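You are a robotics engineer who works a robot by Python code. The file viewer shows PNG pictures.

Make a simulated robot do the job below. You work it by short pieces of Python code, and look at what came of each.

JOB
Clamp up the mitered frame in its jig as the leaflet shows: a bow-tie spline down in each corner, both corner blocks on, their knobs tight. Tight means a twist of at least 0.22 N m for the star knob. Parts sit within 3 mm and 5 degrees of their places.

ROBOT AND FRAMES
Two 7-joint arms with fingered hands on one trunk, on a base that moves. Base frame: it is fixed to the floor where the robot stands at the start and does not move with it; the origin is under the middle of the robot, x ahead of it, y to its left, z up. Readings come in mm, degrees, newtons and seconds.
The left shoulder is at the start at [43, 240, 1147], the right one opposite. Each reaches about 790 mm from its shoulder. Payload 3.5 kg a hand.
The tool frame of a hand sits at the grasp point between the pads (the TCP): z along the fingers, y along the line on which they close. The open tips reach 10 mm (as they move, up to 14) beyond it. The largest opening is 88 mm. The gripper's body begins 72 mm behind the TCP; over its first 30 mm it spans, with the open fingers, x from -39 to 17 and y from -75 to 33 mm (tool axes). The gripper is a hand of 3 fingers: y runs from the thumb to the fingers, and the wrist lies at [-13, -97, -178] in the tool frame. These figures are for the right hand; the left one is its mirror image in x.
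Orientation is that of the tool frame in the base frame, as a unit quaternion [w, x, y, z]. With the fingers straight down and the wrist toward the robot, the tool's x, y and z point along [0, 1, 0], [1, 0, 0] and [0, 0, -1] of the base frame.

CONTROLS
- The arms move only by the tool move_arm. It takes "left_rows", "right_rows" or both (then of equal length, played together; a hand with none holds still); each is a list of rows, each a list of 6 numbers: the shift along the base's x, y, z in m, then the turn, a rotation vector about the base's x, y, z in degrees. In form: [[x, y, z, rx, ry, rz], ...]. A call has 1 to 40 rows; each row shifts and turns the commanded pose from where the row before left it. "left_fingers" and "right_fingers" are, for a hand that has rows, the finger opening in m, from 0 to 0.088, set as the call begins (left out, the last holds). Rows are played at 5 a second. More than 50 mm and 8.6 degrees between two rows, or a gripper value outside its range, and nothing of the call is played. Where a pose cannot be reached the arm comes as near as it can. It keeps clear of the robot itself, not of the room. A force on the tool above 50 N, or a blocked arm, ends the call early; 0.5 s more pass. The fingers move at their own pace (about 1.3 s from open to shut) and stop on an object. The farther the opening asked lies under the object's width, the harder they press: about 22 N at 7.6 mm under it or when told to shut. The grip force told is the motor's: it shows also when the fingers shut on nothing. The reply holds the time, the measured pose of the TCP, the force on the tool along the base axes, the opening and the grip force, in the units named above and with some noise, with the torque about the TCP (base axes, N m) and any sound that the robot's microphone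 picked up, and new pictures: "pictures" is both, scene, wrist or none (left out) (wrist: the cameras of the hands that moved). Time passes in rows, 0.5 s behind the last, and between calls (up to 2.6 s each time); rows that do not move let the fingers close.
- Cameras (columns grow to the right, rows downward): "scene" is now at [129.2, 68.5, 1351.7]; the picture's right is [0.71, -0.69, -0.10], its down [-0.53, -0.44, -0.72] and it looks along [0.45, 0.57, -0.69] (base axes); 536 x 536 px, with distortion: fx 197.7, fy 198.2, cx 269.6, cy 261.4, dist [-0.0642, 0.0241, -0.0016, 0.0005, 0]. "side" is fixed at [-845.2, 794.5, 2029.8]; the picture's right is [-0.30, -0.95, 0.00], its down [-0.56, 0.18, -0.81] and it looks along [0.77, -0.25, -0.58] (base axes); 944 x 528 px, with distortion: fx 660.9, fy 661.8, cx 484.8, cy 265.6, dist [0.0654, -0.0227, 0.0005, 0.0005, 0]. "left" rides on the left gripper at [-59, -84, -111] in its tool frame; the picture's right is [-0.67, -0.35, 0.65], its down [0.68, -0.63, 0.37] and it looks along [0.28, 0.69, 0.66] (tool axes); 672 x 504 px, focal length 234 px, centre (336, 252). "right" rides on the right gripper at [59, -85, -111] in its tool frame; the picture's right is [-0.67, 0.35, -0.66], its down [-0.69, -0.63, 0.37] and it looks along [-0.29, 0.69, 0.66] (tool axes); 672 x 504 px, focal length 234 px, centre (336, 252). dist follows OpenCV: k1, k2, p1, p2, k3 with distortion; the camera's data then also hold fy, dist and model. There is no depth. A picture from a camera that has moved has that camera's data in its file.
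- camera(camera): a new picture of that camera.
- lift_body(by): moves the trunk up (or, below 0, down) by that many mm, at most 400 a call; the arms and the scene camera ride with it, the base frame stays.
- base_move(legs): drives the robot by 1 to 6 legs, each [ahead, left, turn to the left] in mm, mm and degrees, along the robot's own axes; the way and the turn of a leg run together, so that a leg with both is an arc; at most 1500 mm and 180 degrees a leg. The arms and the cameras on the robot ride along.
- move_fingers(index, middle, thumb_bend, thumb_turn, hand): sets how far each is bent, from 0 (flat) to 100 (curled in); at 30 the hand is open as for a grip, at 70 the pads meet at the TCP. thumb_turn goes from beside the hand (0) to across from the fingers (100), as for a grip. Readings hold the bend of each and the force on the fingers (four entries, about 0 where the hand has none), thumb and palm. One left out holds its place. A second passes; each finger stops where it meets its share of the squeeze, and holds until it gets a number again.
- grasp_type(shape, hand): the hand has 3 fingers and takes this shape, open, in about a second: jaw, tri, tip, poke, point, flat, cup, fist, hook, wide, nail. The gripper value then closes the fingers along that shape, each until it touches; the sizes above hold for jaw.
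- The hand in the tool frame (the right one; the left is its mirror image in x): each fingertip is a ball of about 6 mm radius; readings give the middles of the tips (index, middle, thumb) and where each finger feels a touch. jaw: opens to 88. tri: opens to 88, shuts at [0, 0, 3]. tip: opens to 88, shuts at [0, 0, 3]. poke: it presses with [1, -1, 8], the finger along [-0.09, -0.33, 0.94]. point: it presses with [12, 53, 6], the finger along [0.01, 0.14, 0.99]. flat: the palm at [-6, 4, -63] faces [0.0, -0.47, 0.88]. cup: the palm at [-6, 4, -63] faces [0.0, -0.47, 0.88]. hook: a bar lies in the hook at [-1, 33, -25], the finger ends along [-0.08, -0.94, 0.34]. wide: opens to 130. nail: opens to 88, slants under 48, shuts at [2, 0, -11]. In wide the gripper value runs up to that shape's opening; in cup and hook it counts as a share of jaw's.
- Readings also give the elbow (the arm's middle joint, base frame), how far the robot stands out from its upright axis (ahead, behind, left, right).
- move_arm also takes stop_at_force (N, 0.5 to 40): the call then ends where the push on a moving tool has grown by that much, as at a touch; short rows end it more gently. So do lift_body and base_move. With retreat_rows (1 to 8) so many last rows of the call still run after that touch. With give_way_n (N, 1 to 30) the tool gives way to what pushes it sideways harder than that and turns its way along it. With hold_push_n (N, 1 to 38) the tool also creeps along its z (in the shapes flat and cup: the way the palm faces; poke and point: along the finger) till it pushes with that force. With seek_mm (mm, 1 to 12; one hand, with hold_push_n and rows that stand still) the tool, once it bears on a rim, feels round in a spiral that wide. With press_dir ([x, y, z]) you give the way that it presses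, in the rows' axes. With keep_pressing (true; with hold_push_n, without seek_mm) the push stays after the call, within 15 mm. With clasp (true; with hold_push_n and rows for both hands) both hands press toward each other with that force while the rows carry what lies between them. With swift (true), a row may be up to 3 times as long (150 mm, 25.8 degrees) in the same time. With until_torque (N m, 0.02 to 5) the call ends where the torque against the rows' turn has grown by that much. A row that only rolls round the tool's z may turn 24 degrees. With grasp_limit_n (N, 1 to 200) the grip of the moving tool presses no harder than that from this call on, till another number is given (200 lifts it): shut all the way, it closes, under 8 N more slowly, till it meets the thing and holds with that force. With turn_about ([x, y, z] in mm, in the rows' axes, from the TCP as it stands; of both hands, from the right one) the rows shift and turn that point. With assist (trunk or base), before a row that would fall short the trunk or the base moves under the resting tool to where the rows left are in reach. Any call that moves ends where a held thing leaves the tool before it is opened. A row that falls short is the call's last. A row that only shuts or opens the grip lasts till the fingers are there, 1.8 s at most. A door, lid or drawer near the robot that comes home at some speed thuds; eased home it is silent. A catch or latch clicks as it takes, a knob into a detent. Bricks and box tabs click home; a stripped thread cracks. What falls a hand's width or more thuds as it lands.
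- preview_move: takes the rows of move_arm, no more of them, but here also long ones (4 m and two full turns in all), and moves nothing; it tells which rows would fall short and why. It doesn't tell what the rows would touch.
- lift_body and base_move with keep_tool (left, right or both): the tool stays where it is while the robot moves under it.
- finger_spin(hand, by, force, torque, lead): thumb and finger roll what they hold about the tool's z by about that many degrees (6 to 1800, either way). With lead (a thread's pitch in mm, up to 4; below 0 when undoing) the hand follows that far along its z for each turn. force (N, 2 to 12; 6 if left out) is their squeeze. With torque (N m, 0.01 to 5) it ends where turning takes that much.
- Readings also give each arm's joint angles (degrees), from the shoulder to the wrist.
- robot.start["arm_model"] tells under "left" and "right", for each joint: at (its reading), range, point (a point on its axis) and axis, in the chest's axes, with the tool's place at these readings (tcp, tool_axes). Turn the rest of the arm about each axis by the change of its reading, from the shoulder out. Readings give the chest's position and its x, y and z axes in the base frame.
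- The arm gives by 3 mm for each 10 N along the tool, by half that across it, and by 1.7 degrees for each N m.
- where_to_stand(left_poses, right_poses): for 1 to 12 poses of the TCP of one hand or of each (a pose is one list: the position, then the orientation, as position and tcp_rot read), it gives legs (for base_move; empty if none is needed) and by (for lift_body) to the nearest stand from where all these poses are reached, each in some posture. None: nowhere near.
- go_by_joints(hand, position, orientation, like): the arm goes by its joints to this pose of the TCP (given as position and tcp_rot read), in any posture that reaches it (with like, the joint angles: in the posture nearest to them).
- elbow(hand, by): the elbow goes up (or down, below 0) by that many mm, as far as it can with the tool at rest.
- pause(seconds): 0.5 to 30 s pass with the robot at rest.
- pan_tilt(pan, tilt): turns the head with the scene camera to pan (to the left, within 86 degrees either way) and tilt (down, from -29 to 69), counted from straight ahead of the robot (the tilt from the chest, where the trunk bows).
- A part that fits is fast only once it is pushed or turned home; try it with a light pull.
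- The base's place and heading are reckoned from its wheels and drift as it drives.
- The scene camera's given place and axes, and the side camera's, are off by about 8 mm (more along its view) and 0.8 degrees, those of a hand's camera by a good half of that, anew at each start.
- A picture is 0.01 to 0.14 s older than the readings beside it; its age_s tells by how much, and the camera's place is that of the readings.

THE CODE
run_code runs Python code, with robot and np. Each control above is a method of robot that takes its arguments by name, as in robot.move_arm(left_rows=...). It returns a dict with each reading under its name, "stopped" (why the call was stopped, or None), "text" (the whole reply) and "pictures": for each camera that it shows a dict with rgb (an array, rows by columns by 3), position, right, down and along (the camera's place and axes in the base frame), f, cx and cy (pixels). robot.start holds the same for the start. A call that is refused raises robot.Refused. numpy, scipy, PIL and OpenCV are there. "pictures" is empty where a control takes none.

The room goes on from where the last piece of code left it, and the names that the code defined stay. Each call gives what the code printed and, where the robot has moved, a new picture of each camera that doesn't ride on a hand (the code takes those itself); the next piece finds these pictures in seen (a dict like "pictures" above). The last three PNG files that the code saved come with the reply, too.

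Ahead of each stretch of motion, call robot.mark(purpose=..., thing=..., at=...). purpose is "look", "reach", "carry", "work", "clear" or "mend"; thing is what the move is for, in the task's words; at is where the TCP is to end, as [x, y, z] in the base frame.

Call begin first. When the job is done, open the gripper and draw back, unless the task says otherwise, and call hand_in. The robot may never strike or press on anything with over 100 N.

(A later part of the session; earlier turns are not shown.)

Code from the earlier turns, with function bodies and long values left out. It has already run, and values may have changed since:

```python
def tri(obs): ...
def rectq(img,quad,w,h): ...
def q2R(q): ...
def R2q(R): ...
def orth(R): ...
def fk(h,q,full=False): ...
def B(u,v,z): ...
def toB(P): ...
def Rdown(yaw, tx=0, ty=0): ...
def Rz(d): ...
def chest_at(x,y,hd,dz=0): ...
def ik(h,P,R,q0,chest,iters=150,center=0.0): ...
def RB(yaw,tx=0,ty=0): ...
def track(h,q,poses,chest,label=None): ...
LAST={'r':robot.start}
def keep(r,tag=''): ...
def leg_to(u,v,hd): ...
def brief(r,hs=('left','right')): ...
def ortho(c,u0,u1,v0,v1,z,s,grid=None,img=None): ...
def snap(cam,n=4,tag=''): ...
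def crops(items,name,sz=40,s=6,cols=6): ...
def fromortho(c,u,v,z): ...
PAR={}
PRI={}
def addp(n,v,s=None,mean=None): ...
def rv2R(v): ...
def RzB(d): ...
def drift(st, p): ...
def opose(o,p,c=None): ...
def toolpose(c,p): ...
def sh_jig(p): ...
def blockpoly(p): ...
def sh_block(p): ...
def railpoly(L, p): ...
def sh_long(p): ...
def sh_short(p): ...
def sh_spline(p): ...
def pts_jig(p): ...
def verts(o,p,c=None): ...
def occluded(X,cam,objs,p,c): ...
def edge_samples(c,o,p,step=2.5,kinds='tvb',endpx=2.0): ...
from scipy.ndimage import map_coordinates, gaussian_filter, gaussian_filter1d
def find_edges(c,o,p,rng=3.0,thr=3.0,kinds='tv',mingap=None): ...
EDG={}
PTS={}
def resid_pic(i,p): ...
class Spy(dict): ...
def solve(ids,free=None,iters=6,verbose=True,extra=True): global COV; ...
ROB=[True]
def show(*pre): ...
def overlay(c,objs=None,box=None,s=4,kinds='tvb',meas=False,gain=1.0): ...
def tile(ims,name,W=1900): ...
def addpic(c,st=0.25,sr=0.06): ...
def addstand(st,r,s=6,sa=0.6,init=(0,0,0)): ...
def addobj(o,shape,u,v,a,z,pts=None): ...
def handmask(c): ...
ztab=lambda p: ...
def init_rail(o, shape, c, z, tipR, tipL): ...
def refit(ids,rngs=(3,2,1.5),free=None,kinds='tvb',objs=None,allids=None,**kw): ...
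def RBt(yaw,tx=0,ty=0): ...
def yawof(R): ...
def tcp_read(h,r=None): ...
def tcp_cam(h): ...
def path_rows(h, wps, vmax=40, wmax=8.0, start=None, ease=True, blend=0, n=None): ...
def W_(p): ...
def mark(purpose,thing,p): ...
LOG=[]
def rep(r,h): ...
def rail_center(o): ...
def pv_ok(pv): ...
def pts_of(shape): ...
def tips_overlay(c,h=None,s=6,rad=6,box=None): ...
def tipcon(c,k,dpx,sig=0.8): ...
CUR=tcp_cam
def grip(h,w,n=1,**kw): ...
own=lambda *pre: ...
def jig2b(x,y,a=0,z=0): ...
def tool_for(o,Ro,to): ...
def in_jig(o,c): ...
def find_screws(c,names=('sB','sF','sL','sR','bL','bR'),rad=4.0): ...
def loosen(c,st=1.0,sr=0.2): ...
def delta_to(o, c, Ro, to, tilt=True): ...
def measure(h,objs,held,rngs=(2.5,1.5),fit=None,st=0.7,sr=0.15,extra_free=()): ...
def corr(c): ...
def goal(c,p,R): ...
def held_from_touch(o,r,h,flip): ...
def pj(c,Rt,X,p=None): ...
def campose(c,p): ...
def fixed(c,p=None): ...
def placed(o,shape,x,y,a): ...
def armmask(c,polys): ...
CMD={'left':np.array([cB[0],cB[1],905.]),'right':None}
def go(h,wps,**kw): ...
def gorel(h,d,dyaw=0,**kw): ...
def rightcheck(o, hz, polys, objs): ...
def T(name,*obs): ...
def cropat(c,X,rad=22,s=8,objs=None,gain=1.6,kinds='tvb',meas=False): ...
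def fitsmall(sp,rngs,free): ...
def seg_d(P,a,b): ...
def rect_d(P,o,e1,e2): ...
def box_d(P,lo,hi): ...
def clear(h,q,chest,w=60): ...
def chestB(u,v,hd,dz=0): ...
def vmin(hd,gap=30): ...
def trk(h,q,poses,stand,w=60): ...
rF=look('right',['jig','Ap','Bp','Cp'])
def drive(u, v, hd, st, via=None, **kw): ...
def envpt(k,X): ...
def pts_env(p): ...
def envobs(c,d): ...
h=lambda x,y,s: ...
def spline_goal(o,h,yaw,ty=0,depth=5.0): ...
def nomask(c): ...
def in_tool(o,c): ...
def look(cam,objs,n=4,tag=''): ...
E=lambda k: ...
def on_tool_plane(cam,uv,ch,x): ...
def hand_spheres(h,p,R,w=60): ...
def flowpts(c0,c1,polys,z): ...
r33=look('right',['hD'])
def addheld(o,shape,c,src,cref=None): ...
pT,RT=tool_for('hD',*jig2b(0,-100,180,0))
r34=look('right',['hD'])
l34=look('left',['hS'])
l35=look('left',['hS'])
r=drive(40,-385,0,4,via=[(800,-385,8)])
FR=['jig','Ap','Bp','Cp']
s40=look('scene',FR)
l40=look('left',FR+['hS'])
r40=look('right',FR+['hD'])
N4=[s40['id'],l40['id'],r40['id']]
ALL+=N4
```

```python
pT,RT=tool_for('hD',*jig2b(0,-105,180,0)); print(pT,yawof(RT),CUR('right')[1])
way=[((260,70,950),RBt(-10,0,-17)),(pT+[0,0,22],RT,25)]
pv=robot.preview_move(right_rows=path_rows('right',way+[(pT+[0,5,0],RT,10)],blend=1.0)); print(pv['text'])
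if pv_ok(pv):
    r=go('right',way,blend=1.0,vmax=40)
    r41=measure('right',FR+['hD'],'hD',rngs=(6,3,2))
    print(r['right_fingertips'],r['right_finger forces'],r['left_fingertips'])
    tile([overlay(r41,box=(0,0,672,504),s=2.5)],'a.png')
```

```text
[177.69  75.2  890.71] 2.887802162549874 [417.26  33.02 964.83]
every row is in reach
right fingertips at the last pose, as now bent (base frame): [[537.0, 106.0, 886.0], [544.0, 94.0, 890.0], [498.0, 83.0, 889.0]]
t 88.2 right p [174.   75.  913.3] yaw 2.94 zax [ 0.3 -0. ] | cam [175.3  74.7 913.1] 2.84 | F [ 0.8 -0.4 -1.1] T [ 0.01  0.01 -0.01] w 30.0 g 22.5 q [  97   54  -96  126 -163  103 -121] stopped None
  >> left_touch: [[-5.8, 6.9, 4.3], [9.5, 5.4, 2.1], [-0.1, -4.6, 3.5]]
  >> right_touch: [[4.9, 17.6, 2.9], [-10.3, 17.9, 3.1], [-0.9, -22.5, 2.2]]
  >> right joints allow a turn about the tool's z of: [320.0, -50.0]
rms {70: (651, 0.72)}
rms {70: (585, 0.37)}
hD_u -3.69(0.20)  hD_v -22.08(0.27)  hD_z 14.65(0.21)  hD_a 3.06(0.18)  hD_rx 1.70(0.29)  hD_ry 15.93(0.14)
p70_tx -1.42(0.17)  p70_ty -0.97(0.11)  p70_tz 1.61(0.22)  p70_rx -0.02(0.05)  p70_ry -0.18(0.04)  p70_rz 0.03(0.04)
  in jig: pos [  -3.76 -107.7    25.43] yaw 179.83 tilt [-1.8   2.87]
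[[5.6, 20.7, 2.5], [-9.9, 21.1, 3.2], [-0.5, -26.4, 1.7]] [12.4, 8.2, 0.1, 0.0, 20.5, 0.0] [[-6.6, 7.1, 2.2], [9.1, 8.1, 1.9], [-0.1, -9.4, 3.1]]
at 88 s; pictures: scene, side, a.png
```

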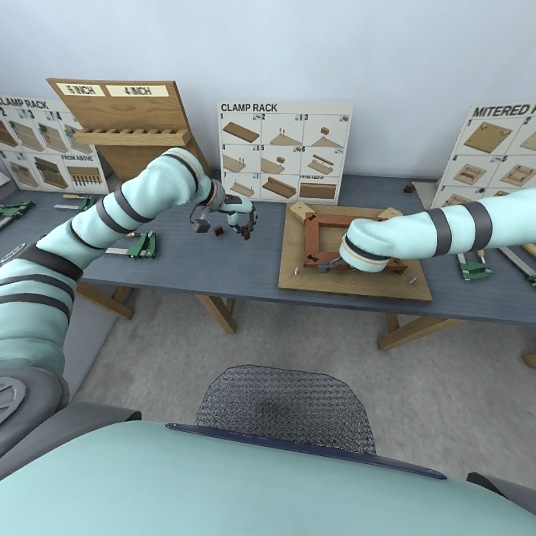

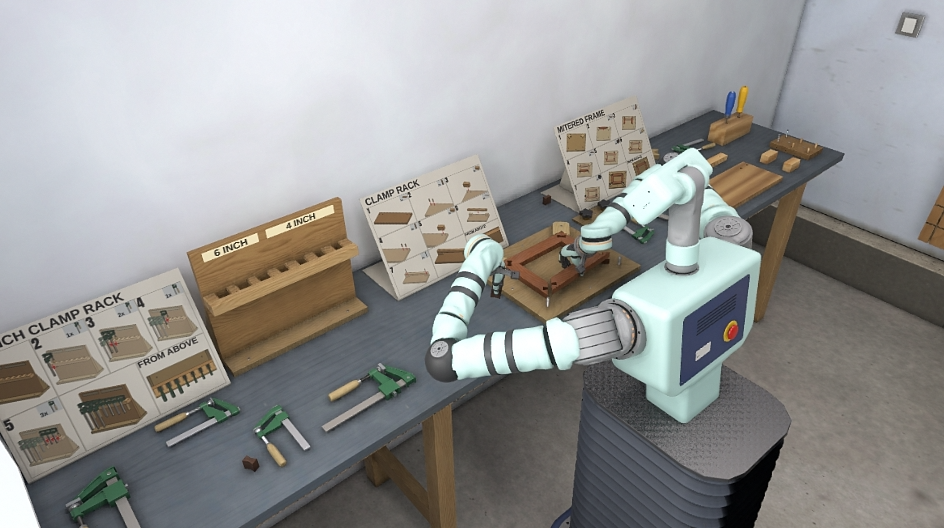

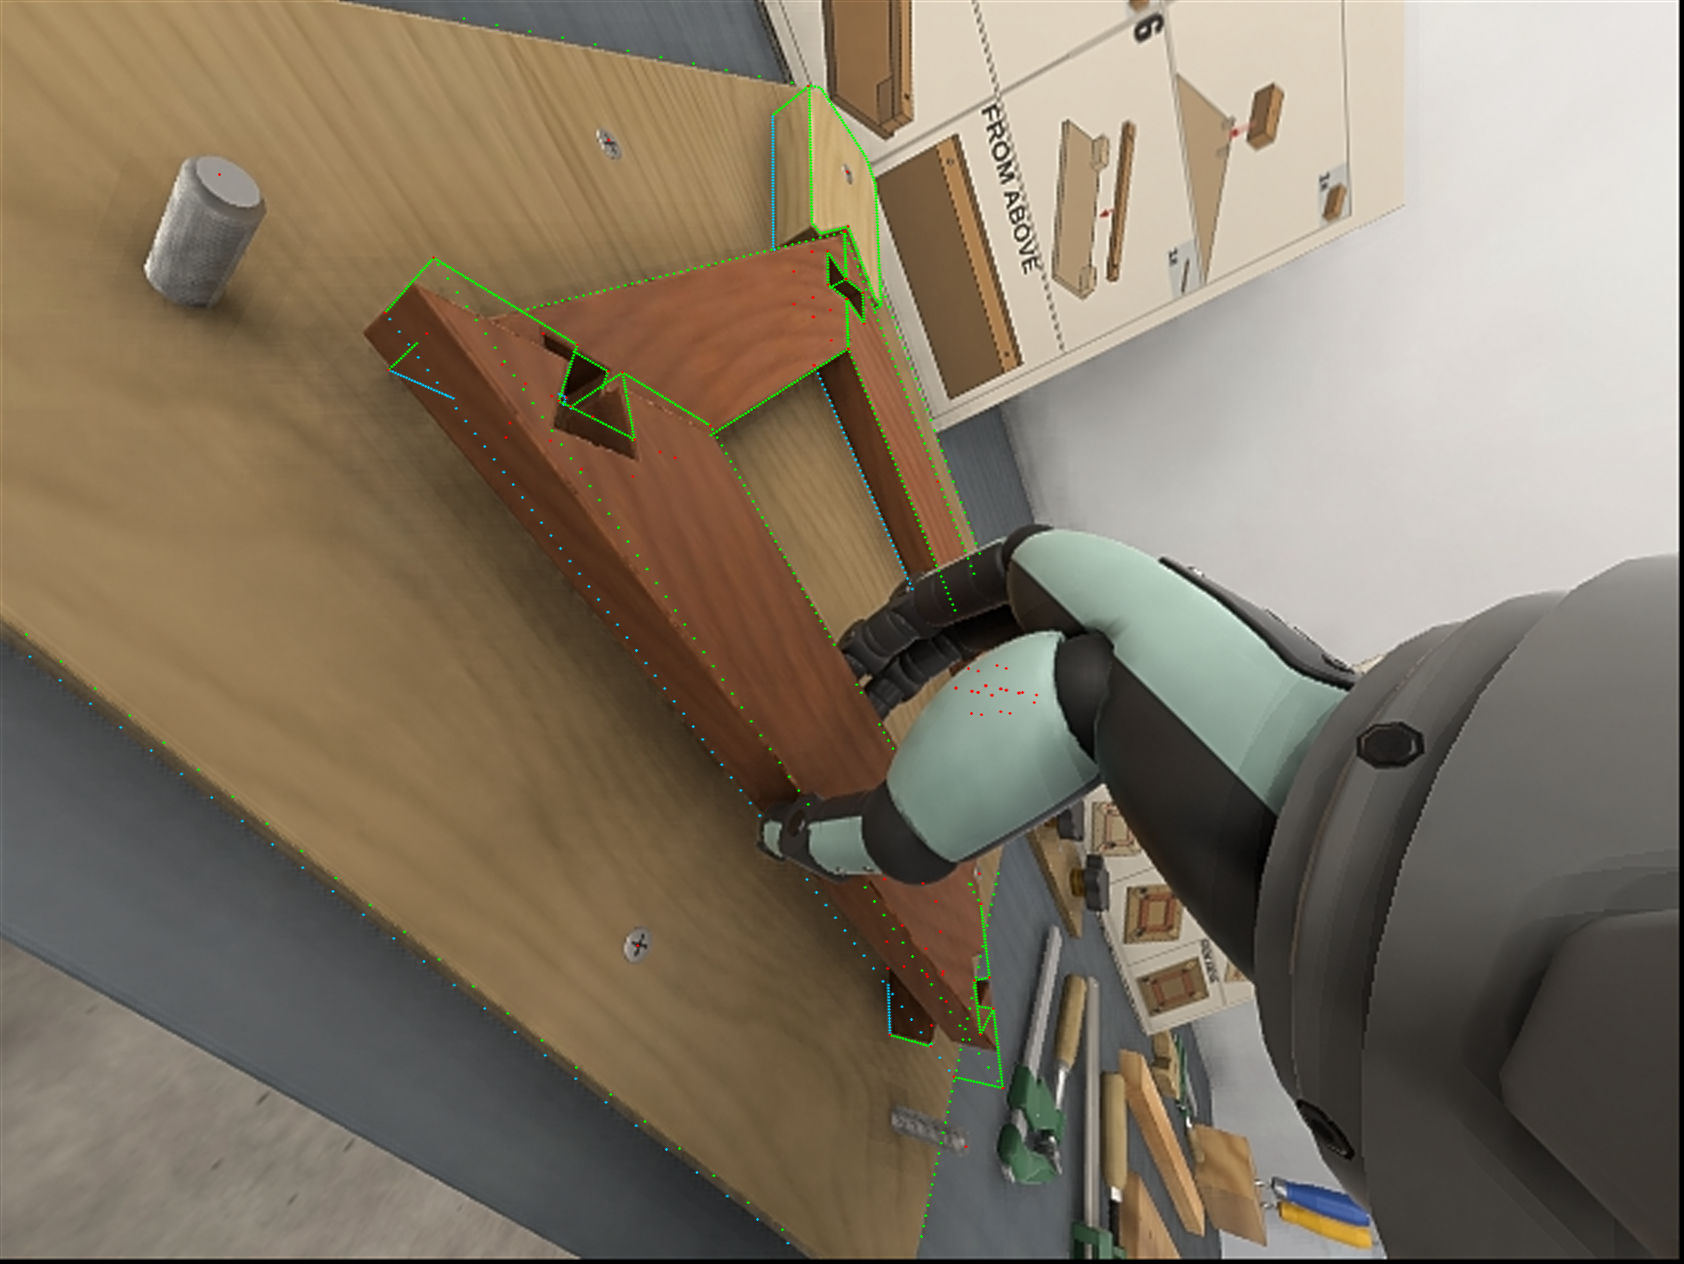

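```python
def held_search(o,c,ranges,kinds='tv'):
    # coarse search over in-hand offsets for the best edge response
    img=np.asarray(c['rgb'],np.float32); gx=np.stack([gaussian_filter(img[...,k],1.2,order=(0,1)) for k in range(3)],-1); gy=np.stack([gaussian_filter(img[...,k],1.2,order=(1,0)) for k in range(3)],-1)
    objs=c['objs']; c['objs']=[o]; e=edge_samples(c,o,PAR,kinds='tvb'); c['objs']=objs; Rt=campose(c,PAR); keys=list(ranges); x0=np.array([PAR[o+'_'+k] for k in keys])
    def score(x):
        for k,v in zip(keys,x): PAR[o+'_'+k]=v
        V=verts(o,PAR,c); w=pj(c,Rt,V[e['I']]+e['T'][:,None]*(V[e['J']]-V[e['I']])); u=np.clip(w[:,0].round().astype(int),0,img.shape[1]-1); v=np.clip(w[:,1].round().astype(int),0,img.shape[0]-1)
        g=np.linalg.norm(gx[v,u]*e['N'][:,:1]+gy[v,u]*e['N'][:,1:],axis=1); return np.minimum(g,6).mean()
    rng=np.random.default_rng(0); sg=np.array([ranges[k] for k in keys]); pop=x0+rng.normal(size=(1500,len(keys)))*sg; pop[0]=x0
    for it in range(7):
        s=np.array([score(x) for x in pop]); b=pop[np.argsort(-s)[:25]]; best=s.max()
        pop=np.vstack([b,b[rng.integers(0,25,400)]+rng.normal(size=(400,len(keys)))*sg*0.4*0.7**it])
    score(b[0]); return best
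for k,v in dict(u=-5.6,v=-20.6,z=16.1,a=0,rx=-0.3,ry=17.8).items(): PAR['hD_'+k]=v
print(held_search('hD',r41,dict(u=2,v=1.5,z=1,a=2.5,rx=1,ry=1.2))); show('hD')
def remeasure(c,held,rngs=(2,1.5,1.5),extra_free=()):
    for k in('u','v','z'): PRI[held+'_'+k]=(PAR[held+'_'+k],1.5)
    for k in('a','rx','ry'): PRI[held+'_'+k]=(PAR[held+'_'+k],2.0)
    refit([c['id']],rngs,free=own(held+'_','p%d_'%c['id'],*extra_free),extra=False); show(held+'_','p%d_'%c['id']); print('  in jig:',in_jig(held,c))
PTS[r41['id']]['jig']['tL']=np.array(h(227,180,2.5))
remeasure(r41,'hD')
tile([overlay(r41,box=(40,30,420,470),s=3.5)],'a.png')
```

```text
5.541756561606425
hD_u -6.26(0.20)  hD_v -20.29(0.27)  hD_z 16.10(0.21)  hD_a -1.08(0.18)  hD_rx -0.13(0.29)  hD_ry 17.62(0.14)
rms {70: (759, 0.27)}
rms {70: (761, 0.27)}
hD_u -6.76(0.11)  hD_v -20.66(0.16)  hD_z 15.87(0.15)  hD_a -1.22(0.10)  hD_rx 0.18(0.20)  hD_ry 17.82(0.08)
p70_tx -1.37(0.16)  p70_ty -1.04(0.10)  p70_tz 1.57(0.19)  p70_rx -0.01(0.04)  p70_ry -0.18(0.04)  p70_rz 0.05(0.04)
  in jig: pos [  -0.51 -106.13   25.14] yaw -175.70 tilt [0.17 1.46]
at 88 s; pictures: a.png
```

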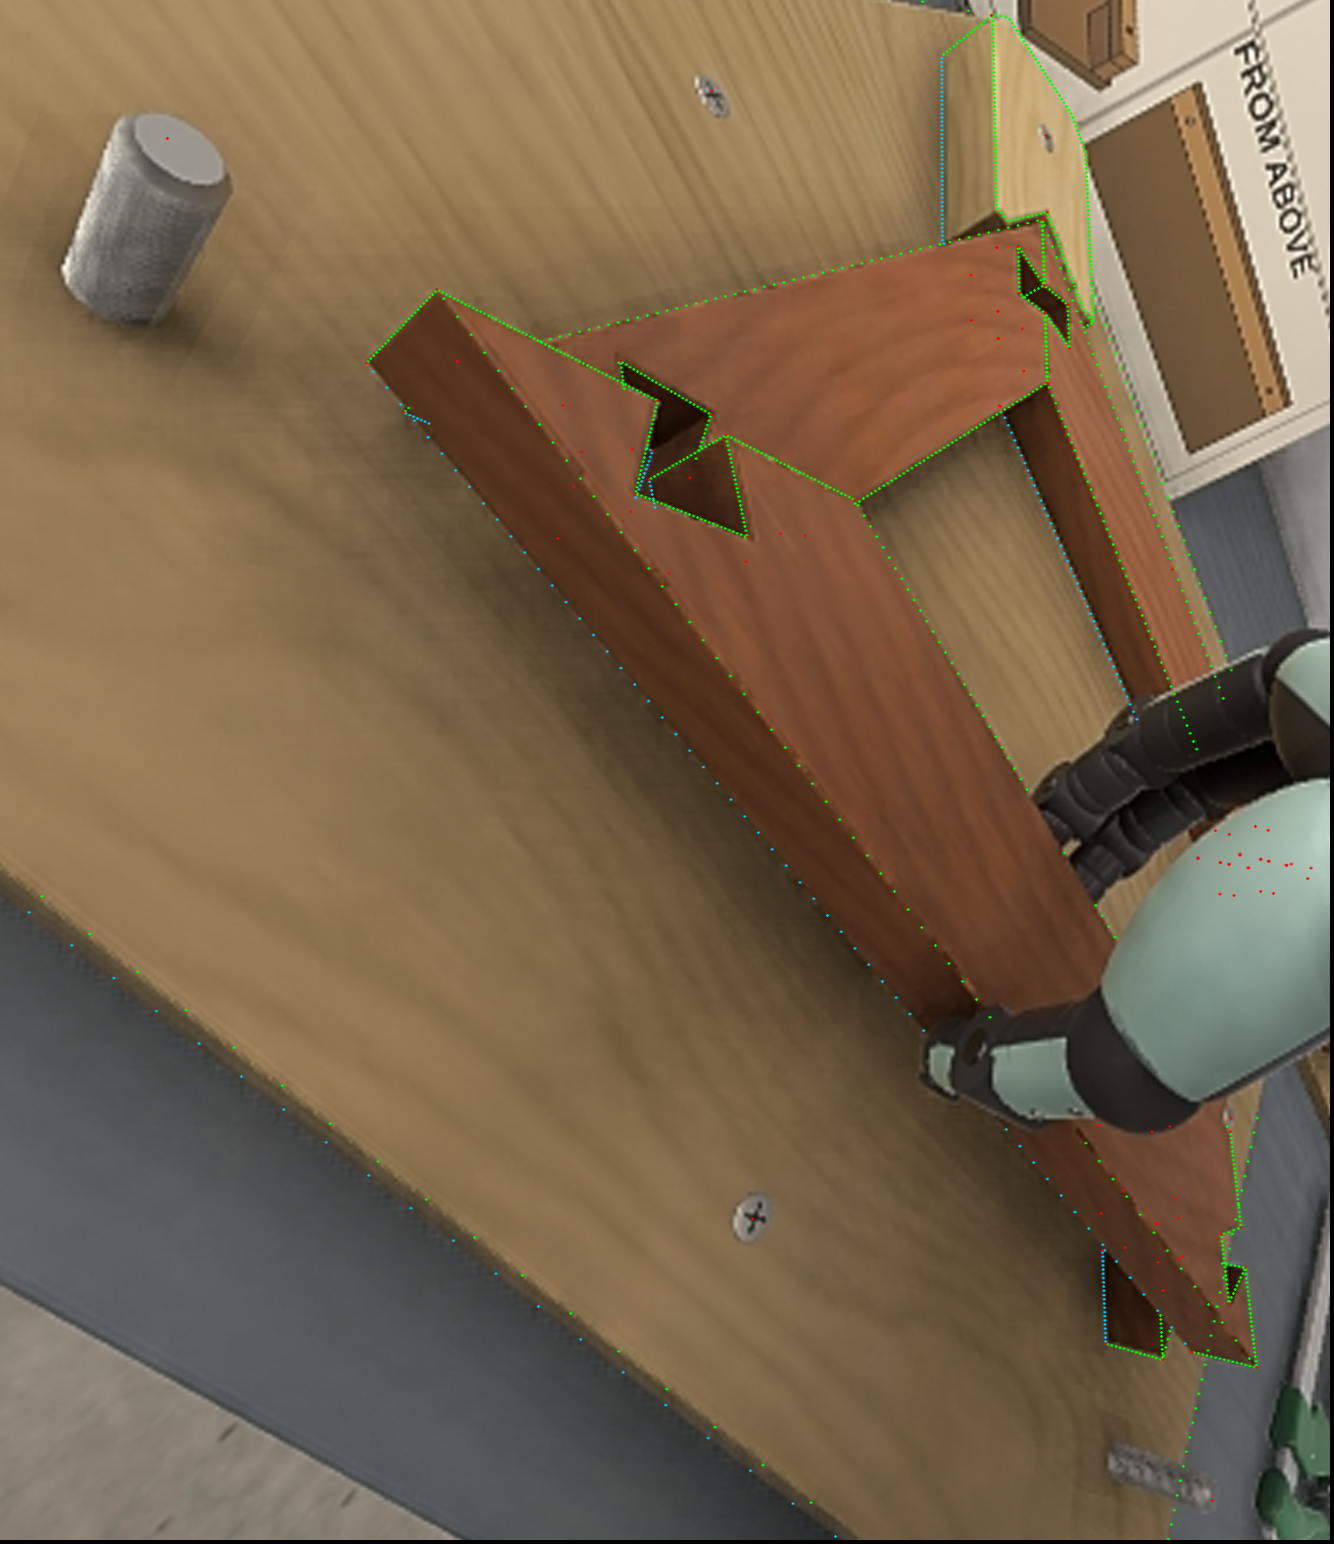

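```python
EDG[r41['id']].pop('hD'); EDG[r40['id']].pop('hD'); ALL.append(r41['id']); hd0={k:PAR[k] for k in PAR if k.startswith('hD_')}
solve(ALL,verbose=False); show('right','t','p%d_'%r41['id']); remeasure(r41,'hD',(1.5,)); EDG[r41['id']].pop('hD')
g1,Rg=delta_to('hD',r41,*jig2b(-0.3,-109,180,20)); g2,_=delta_to('hD',r41,*jig2b(-0.3,-109,180,1.5))
r=go('right',[(g1,Rg,4),(g2,None,8)],wmax=3,stop_at_force=3,ease=False)
def measure2(h,objs,held,ranges,**kw):
    c=look(h,objs); loosen(c,0.8,0.15); c['fit']=[o for o in objs if o!=held]
    refit([c['id']],(3,2),free=own('p%d_'%c['id']),extra=False); PTS[c['id']]={'jig':find_screws(c)}
    print('search',held_search(held,c,ranges)); c['fit']=objs; remeasure(c,held,**kw); return c
RR=dict(u=2,v=1.5,z=1,a=2.5,rx=1,ry=1.2)
r42=measure2('right',FR+['hD'],'hD',RR); print(r['right_fingertips'],r['right_finger forces'])
tile([overlay(r42,box=(40,30,420,470),s=3.5)],'a.png')
```

```text
right_tx -2.69(0.42)  right_ty -0.77(0.43)  right_tz -7.48(0.91)  right_rx 0.49(0.08)  right_ry 0.62(0.11)  right_rz 0.01(0.06)  right_df -0.09(0.37)  right_dx -0.70(0.42)  right_dy -0.47(0.28)
tX 150.29(0.24)  tY 119.68(0.27)  tH 28.47(0.55)
p70_tx -0.41(0.47)  p70_ty -0.41(0.49)  p70_tz 0.97(0.39)  p70_rx -0.02(0.07)  p70_ry -0.03(0.07)  p70_rz 0.07(0.08)
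rms {70: (743, 0.25)}
hD_u -6.31(0.12)  hD_v -21.20(0.22)  hD_z 15.33(0.22)  hD_a -0.93(0.13)  hD_rx 0.09(0.23)  hD_ry 17.60(0.11)
p70_tx -0.29(0.15)  p70_ty -0.46(0.09)  p70_tz 1.07(0.18)  p70_rx -0.03(0.04)  p70_ry -0.00(0.04)  p70_rz 0.10(0.03)
  in jig: pos [  -0.36 -106.14   24.97] yaw -175.91 tilt [0.12 1.38]
t 89.9 right p [178.   72.8 889.1] yaw -1.32 zax [ 0.3  -0.01] | cam [177.9  72.2 889.9] -1.23 | F [ 0.6 -0.8  1.1] T [ 0.05  0.01 -0.02] w 29.7 g 21.7 q [ 100   50 -104  124 -164  101 -111] stopped None
  >> left_touch: [[-6.1, 7.8, 3.1], [9.2, 4.9, 2.0], [-0.1, -4.4, 3.2]]
  >> right_touch: [[4.7, 17.4, 4.8], [-10.5, 18.3, 3.2], [-0.3, -22.2, 2.9]]
  >> right joints allow a turn about the tool's z of: [310.0, -60.0]
rms {71: (586, 0.24)}
search 5.930602866001403
rms {71: (854, 0.21)}
rms {71: (854, 0.21)}
hD_u -4.99(0.11)  hD_v -21.69(0.16)  hD_z 14.86(0.15)  hD_a 0.51(0.10)  hD_rx -0.17(0.20)  hD_ry 17.56(0.09)
p71_tx -0.25(0.11)  p71_ty -0.40(0.06)  p71_tz 0.00(0.12)  p71_rx -0.12(0.03)  p71_ry 0.05(0.03)  p71_rz -0.01(0.03)
  in jig: pos [  -0.55 -109.43    0.17] yaw 178.52 tilt [-0.16 -0.14]
[[5.6, 20.7, 2.5], [-9.9, 21.1, 3.2], [-0.4, -25.6, 2.8]] [14.5, 6.9, 0.0, 0.0, 20.0, 0.0]
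at 90 s; pictures: scene, side, a.png
```

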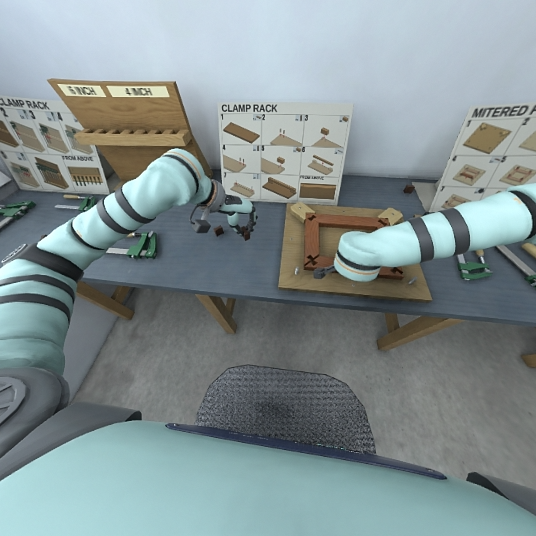

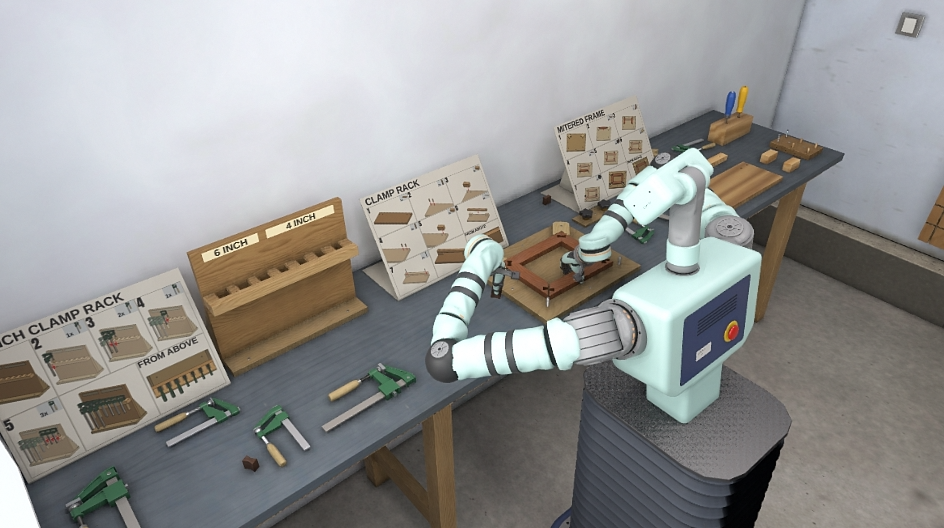

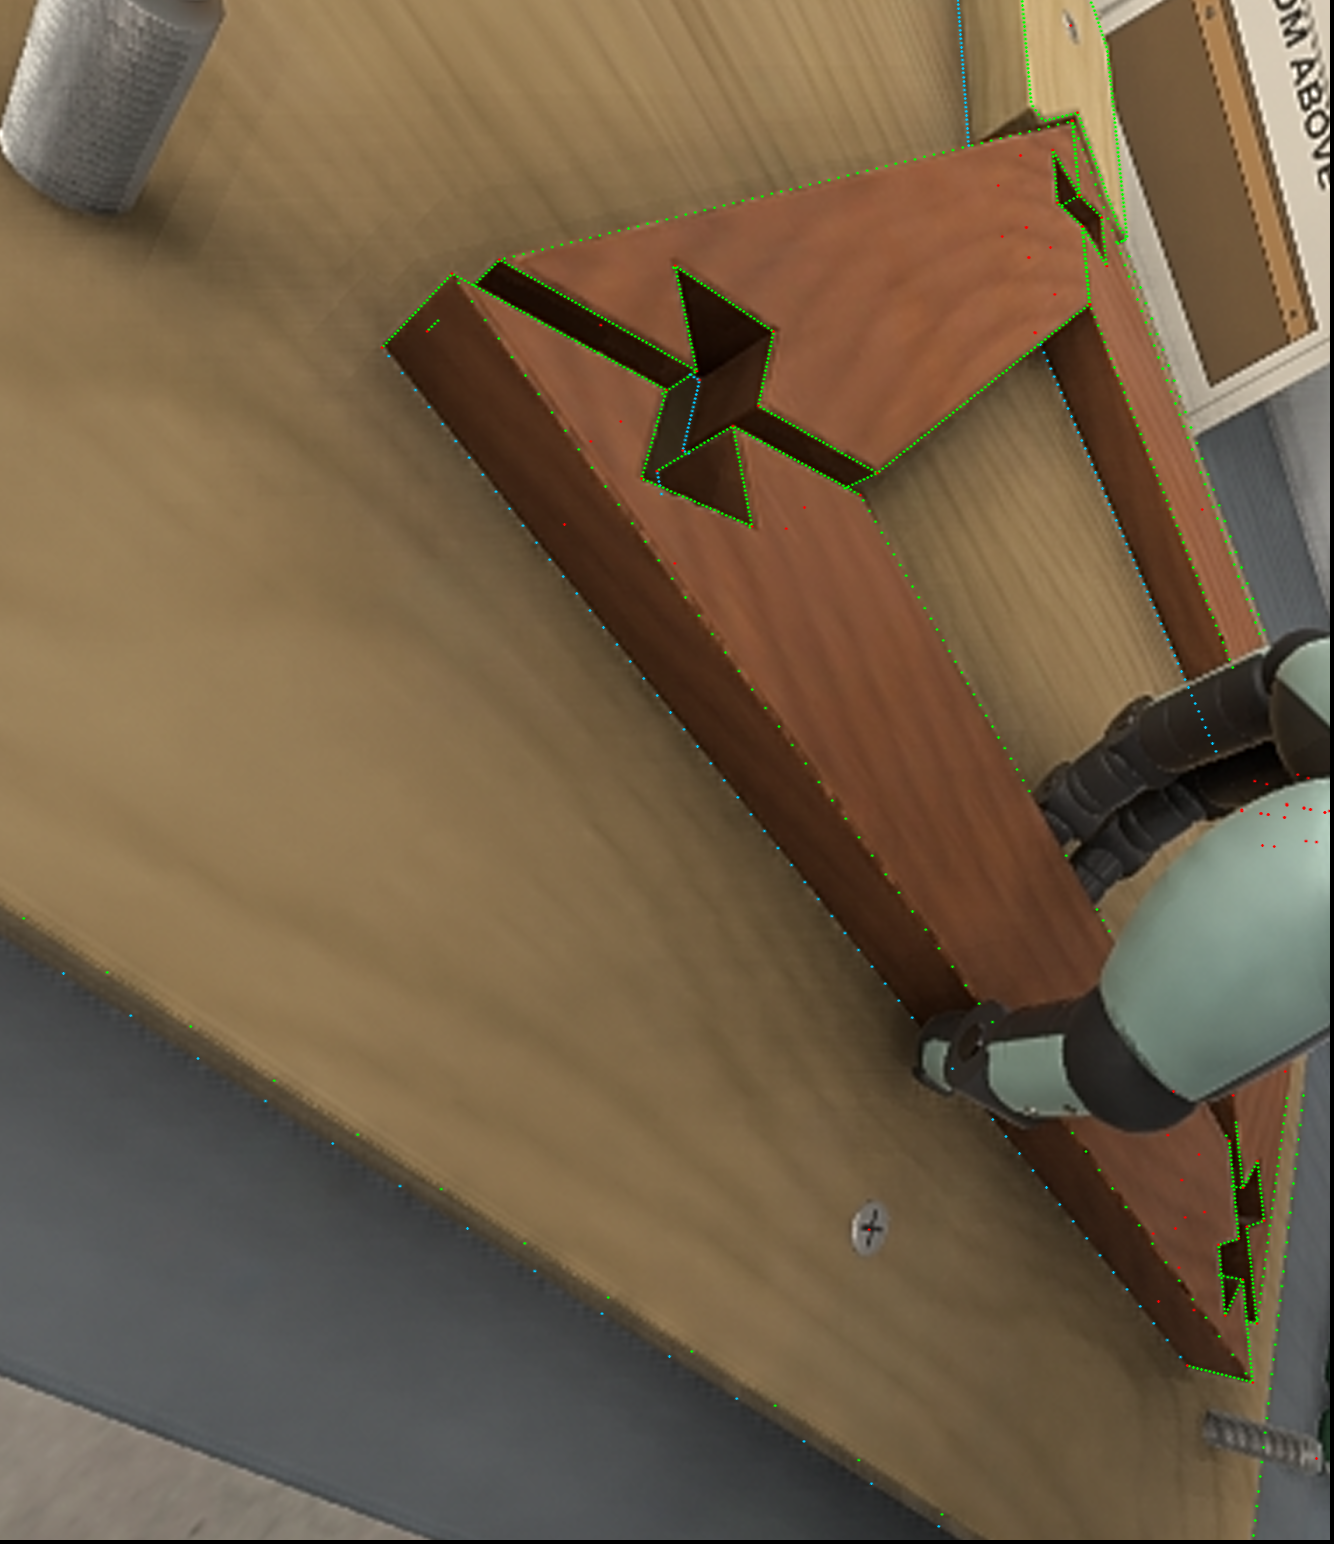

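```python
g,Rg=delta_to('hD',r42,*jig2b(-0.3,-103.5,180,0.17),tilt=False)
r=go('right',[(g,Rg)],n=3,hold=1,stop_at_force=4)
RR=dict(u=1.2,v=1,z=0.6,a=1.5,rx=.6,ry=.6)
r43=measure2('right',FR+['hD'],'hD',RR); print(r['right_fingertips'],r['right_finger forces'])
tile([overlay(r43,box=(130,80,310,200),s=6),overlay(r43,box=(340,320,420,440),s=7)],'a.png')
```

```text
t 90.9 right p [178.1  75.9 890.2] yaw -0.48 zax [ 0.3 -0. ] | cam [178.3  75.1 888.4] -0.39 | F [ 0.1 -0.9  0.2] T [ 0.01  0.02 -0.02] w 29.7 g 21.5 q [ 102   50 -106  124 -163   99 -110] stopped stopped in row 3 (right hand): the force on the tool changed by as much as was asked; the commanded pose now lies on the row's line, as far along as the tool got
  >> left_touch: [[-6.5, 6.5, 3.5], [8.7, 4.8, 2.3], [-0.4, -5.3, 3.2]]
  >> right_touch: [[5.6, 18.1, 3.6], [-10.2, 17.9, 2.7], [0.1, -22.8, 2.3]]
  >> right joints allow a turn about the tool's z of: [310.0, -60.0]
  >> stopped in row 3 (right hand): the force on the tool changed by as much as was asked; the commanded pose now lies on the row's line, as far along as the tool got
rms {72: (586, 0.26)}
search 5.933077121595429
rms {72: (853, 0.21)}
rms {72: (853, 0.21)}
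hD_u -4.87(0.11)  hD_v -21.80(0.16)  hD_z 14.85(0.15)  hD_a 0.73(0.10)  hD_rx -0.30(0.20)  hD_ry 17.56(0.09)
p72_tx -0.44(0.11)  p72_ty -0.31(0.06)  p72_tz 1.16(0.11)  p72_rx 0.03(0.03)  p72_ry -0.02(0.03)  p72_rz 0.01(0.03)
  in jig: pos [  -0.13 -106.17    0.09] yaw 179.18 tilt [-0.15 -0.28]
[[5.6, 20.7, 2.5], [-9.9, 21.1, 3.2], [-0.4, -25.6, 2.8]] [14.0, 7.1, 0.1, 0.0, 20.1, 0.0]
at 91 s; pictures: scene, side, a.png
```

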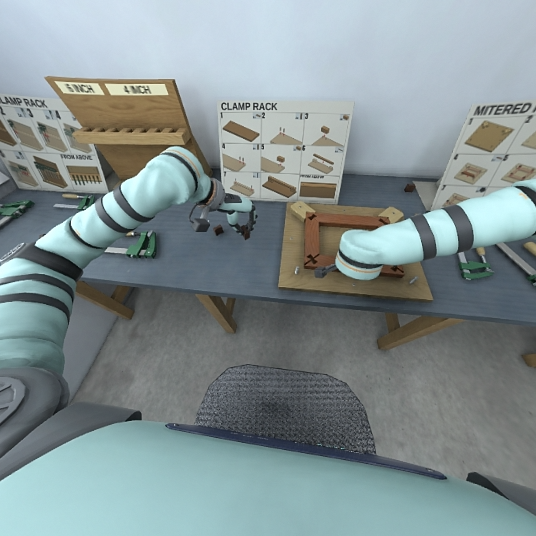

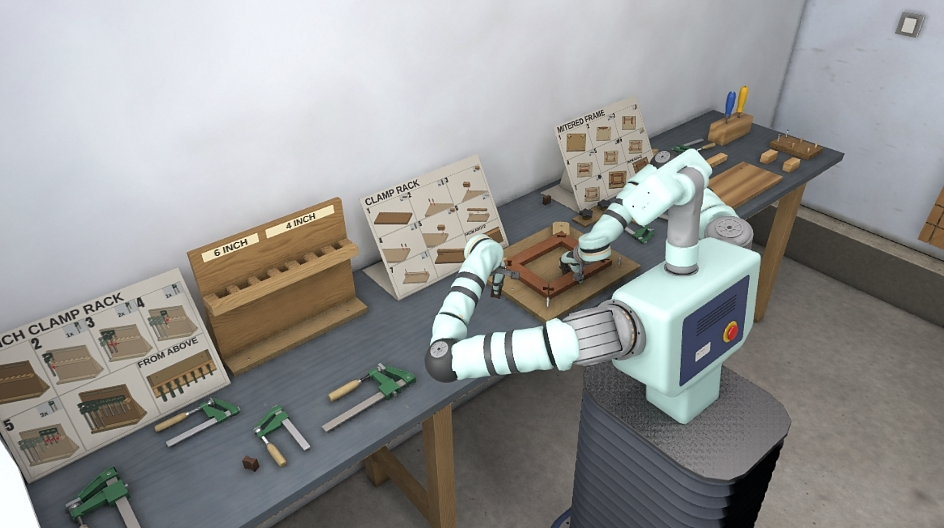

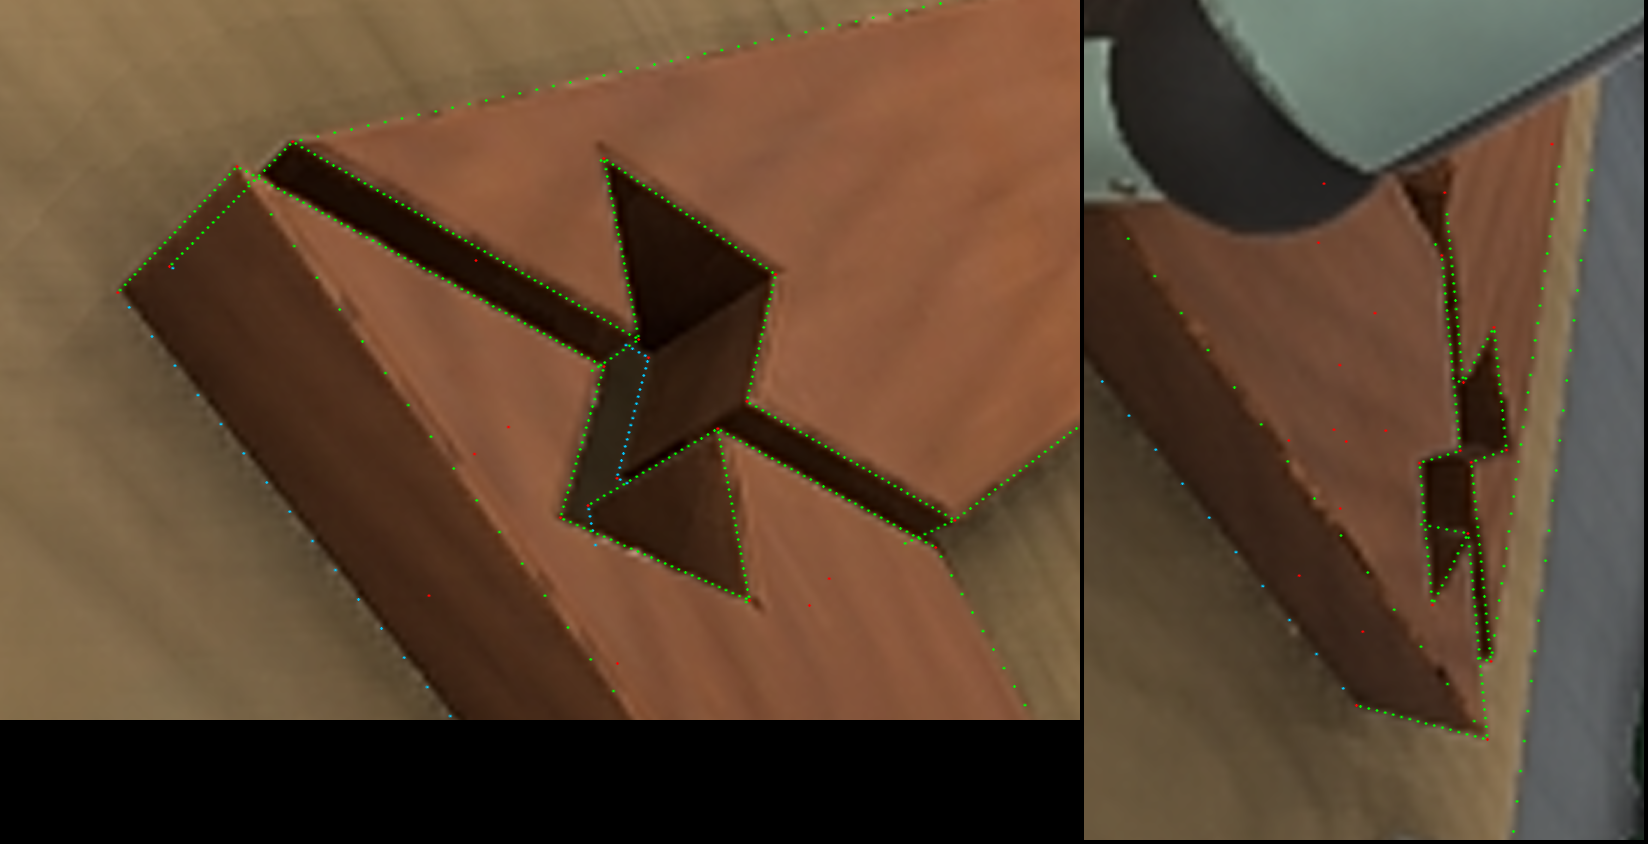

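```python
import inspect
names=['go','gorel','grip','path_rows','CUR','mark','drive','keep','rep','trk','clear','yawof','look','snap','loosen','measure','measure2','remeasure','held_search','refit','solve','show','find_screws','armmask','addobj','addheld','placed','pts_of','in_jig','in_tool','jig2b','tool_for','delta_to','goal','toolpose','fixed','onz','tri','ortho','overlay','cropat','tile','save','fitsmall','spline_goal','RBt','B','toB','vmin','own','ztab']
r44=measure2('right',FR+['hD'],'hD',RR)
print(CUR('right')[1].round(1), yawof(CUR('right')[0]), CMD['right'])
print({k:LAST['r'][k] for k in LAST['r'] if 'force' in k or 'torque' in k})
im=overlay(r44,FR+['hD'],s=2)
print(type(im), getattr(im,'shape',None))
tile([im],'a.png')
sc=look('scene',FR)
tile([ortho(fixed(sc),-50,650,-50,480,894,2.2,grid=50)],'b.png')
```

```text
rms {73: (589, 0.26)}
search 5.937888311638966
rms {73: (858, 0.21)}
rms {73: (857, 0.22)}
hD_u -4.88(0.11)  hD_v -21.81(0.16)  hD_z 14.84(0.15)  hD_a 0.73(0.10)  hD_rx -0.30(0.20)  hD_ry 17.57(0.09)
p73_tx -0.44(0.11)  p73_ty -0.31(0.06)  p73_tz 1.16(0.11)  p73_rx 0.03(0.03)  p73_ry -0.02(0.03)  p73_rz 0.01(0.03)
  in jig: pos [  -0.13 -106.17    0.1 ] yaw 179.19 tilt [-0.15 -0.28]
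[178.3  75.1 888.4] -0.3936073573742573 None
{'left_ft_force': [0.9, 0.2, -0.7], 'left_torque': [-0.01, -0.03, -0.03], 'left_grasp_force': 14.1, 'left_finger forces': [7.5, 6.1, 0.1, 0.0, 13.4, 0.0], 'right_ft_force': [-0.8, -0.4, 0.2], 'right_torque': [0.02, 0.0, -0.02], 'right_grasp_force': 21.5, 'right_finger forces': [14.0, 7.1, 0.1, 0.0, 20.1, 0.0]}
<class 'numpy.ndarray'> (1008, 832, 3)
at 91 s; pictures: a.png, b.png
```

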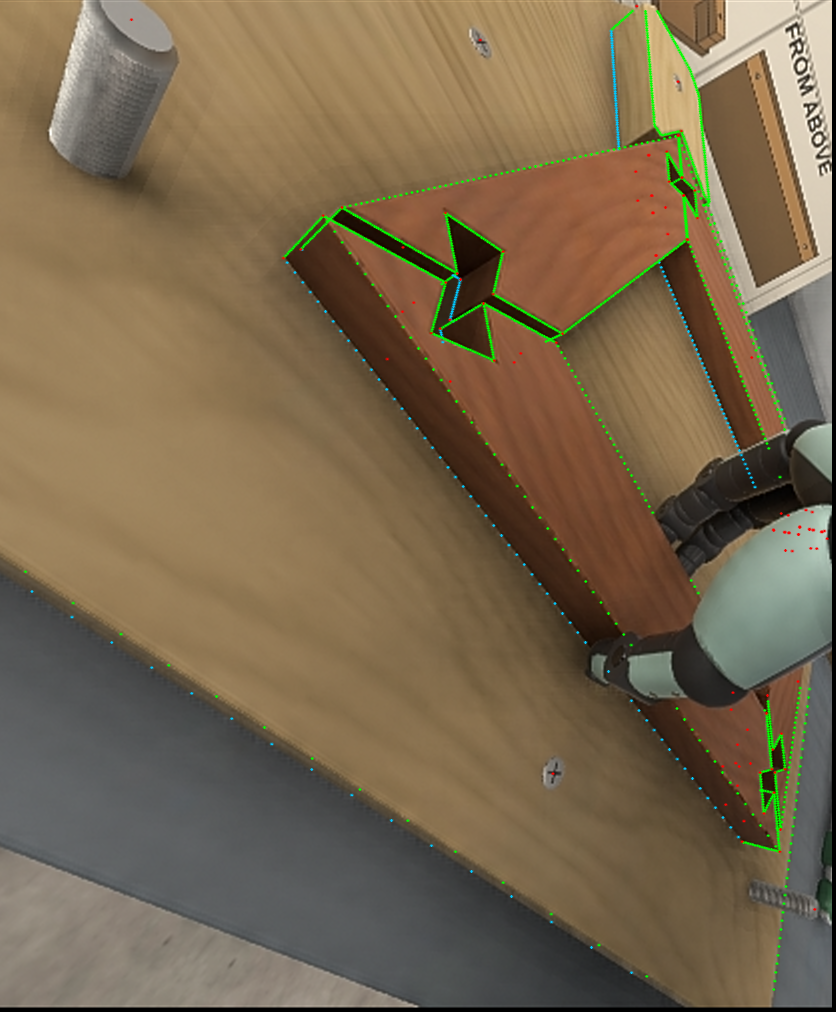

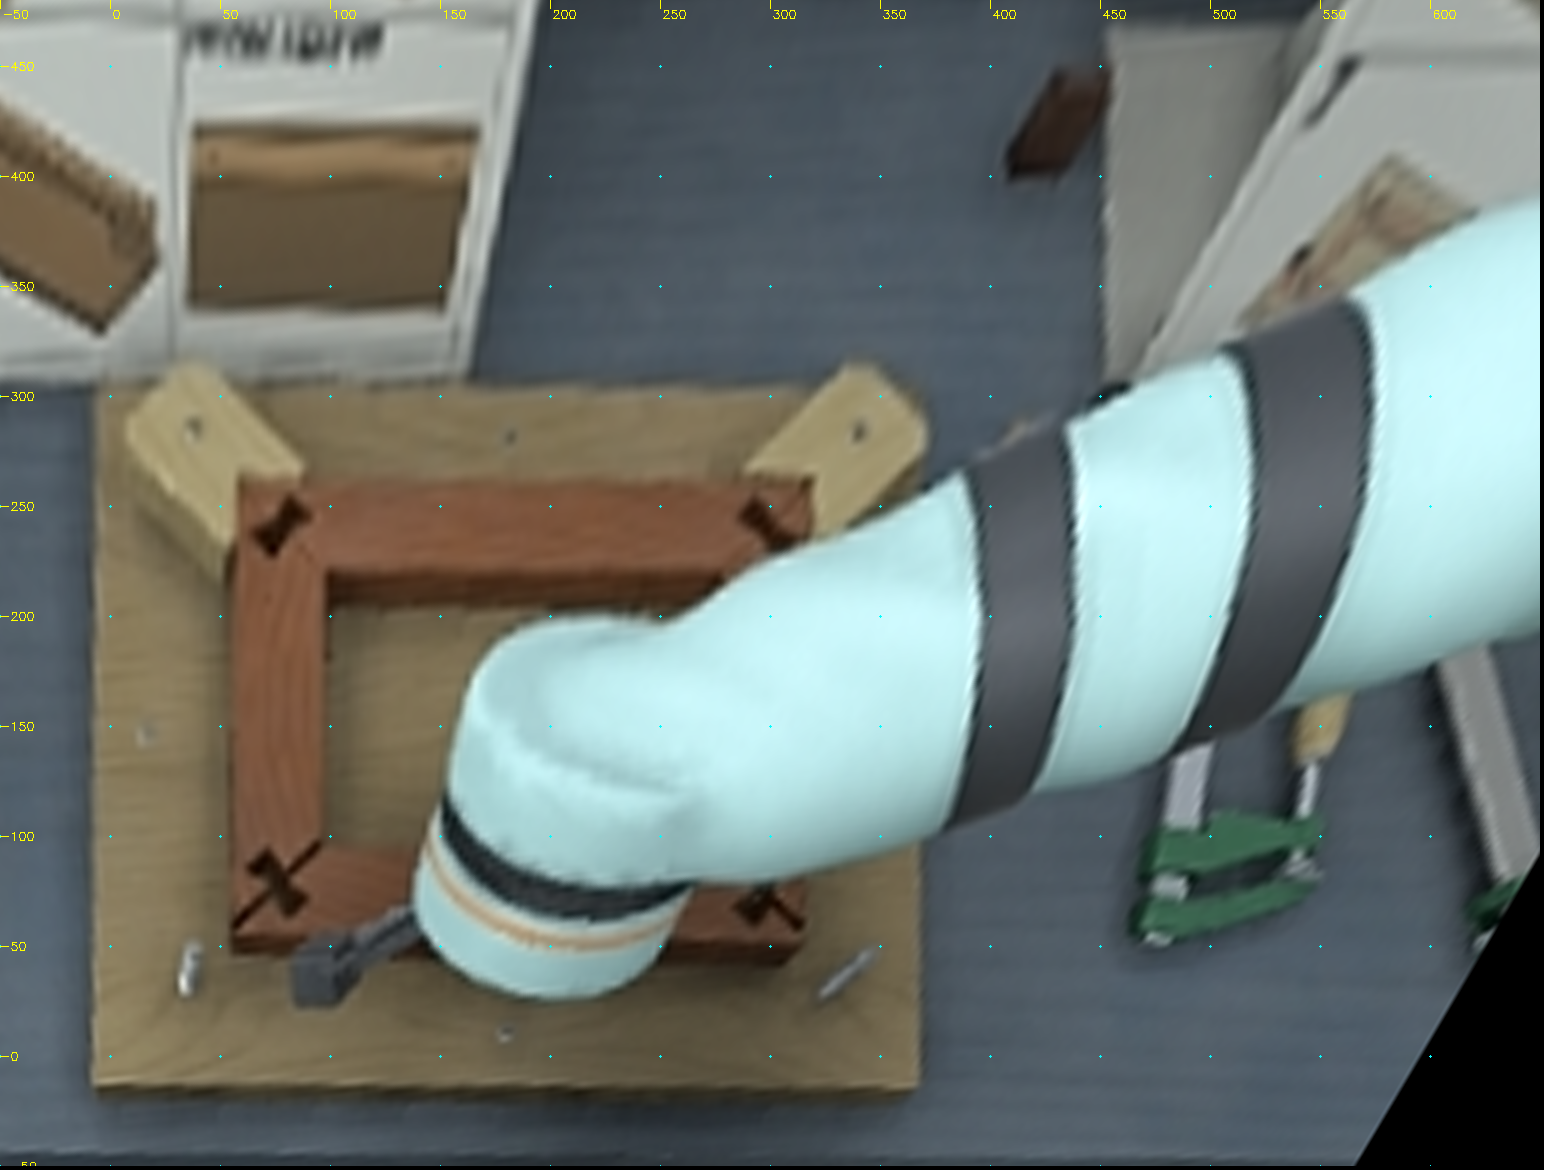

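```python
g,Rg=delta_to('hD',r44,*jig2b(-0.3,-100.7,180,0.5),tilt=False)
mark('carry','front long rail',g)
go('right',[(g,Rg)],n=3,hold=1)
r45=measure2('right',FR+['hD'],'hD',RR)
tile([overlay(r45,FR+['hD'],s=2)],'a.png')
```

```text
t 92.2 right p [176.7  80.3 889.4] yaw 0.36 zax [0.31 0.  ] | cam [176.2  78.7 890.3] 0.41 | F [-0.2 -0.1 -1.5] T [ 0.   -0.02 -0.02] w 29.7 g 21.9 q [ 104   49 -110  123 -160   94 -107] stopped None
  >> left_touch: [[-5.7, 6.1, 3.7], [9.8, 4.8, 2.2], [0.6, -5.6, 2.8]]
  >> right_touch: [[5.4, 18.2, 3.1], [-10.2, 18.3, 2.4], [0.0, -22.3, 2.7]]
  >> right joints allow a turn about the tool's z of: [320.0, -60.0]
rms {75: (584, 0.29)}
search 5.8282581331284105
rms {75: (851, 0.24)}
rms {75: (850, 0.24)}
hD_u -4.81(0.11)  hD_v -21.86(0.16)  hD_z 14.90(0.15)  hD_a 0.72(0.10)  hD_rx -0.18(0.19)  hD_ry 17.85(0.09)
p75_tx 0.25(0.12)  p75_ty 0.26(0.06)  p75_tz 0.23(0.12)  p75_rx -0.08(0.03)  p75_ry 0.13(0.03)  p75_rz 0.04(0.03)
  in jig: pos [  -1.47 -102.03    0.67] yaw -179.98 tilt [ 0.09 -0.07]
at 92 s; pictures: scene, side, a.png
```

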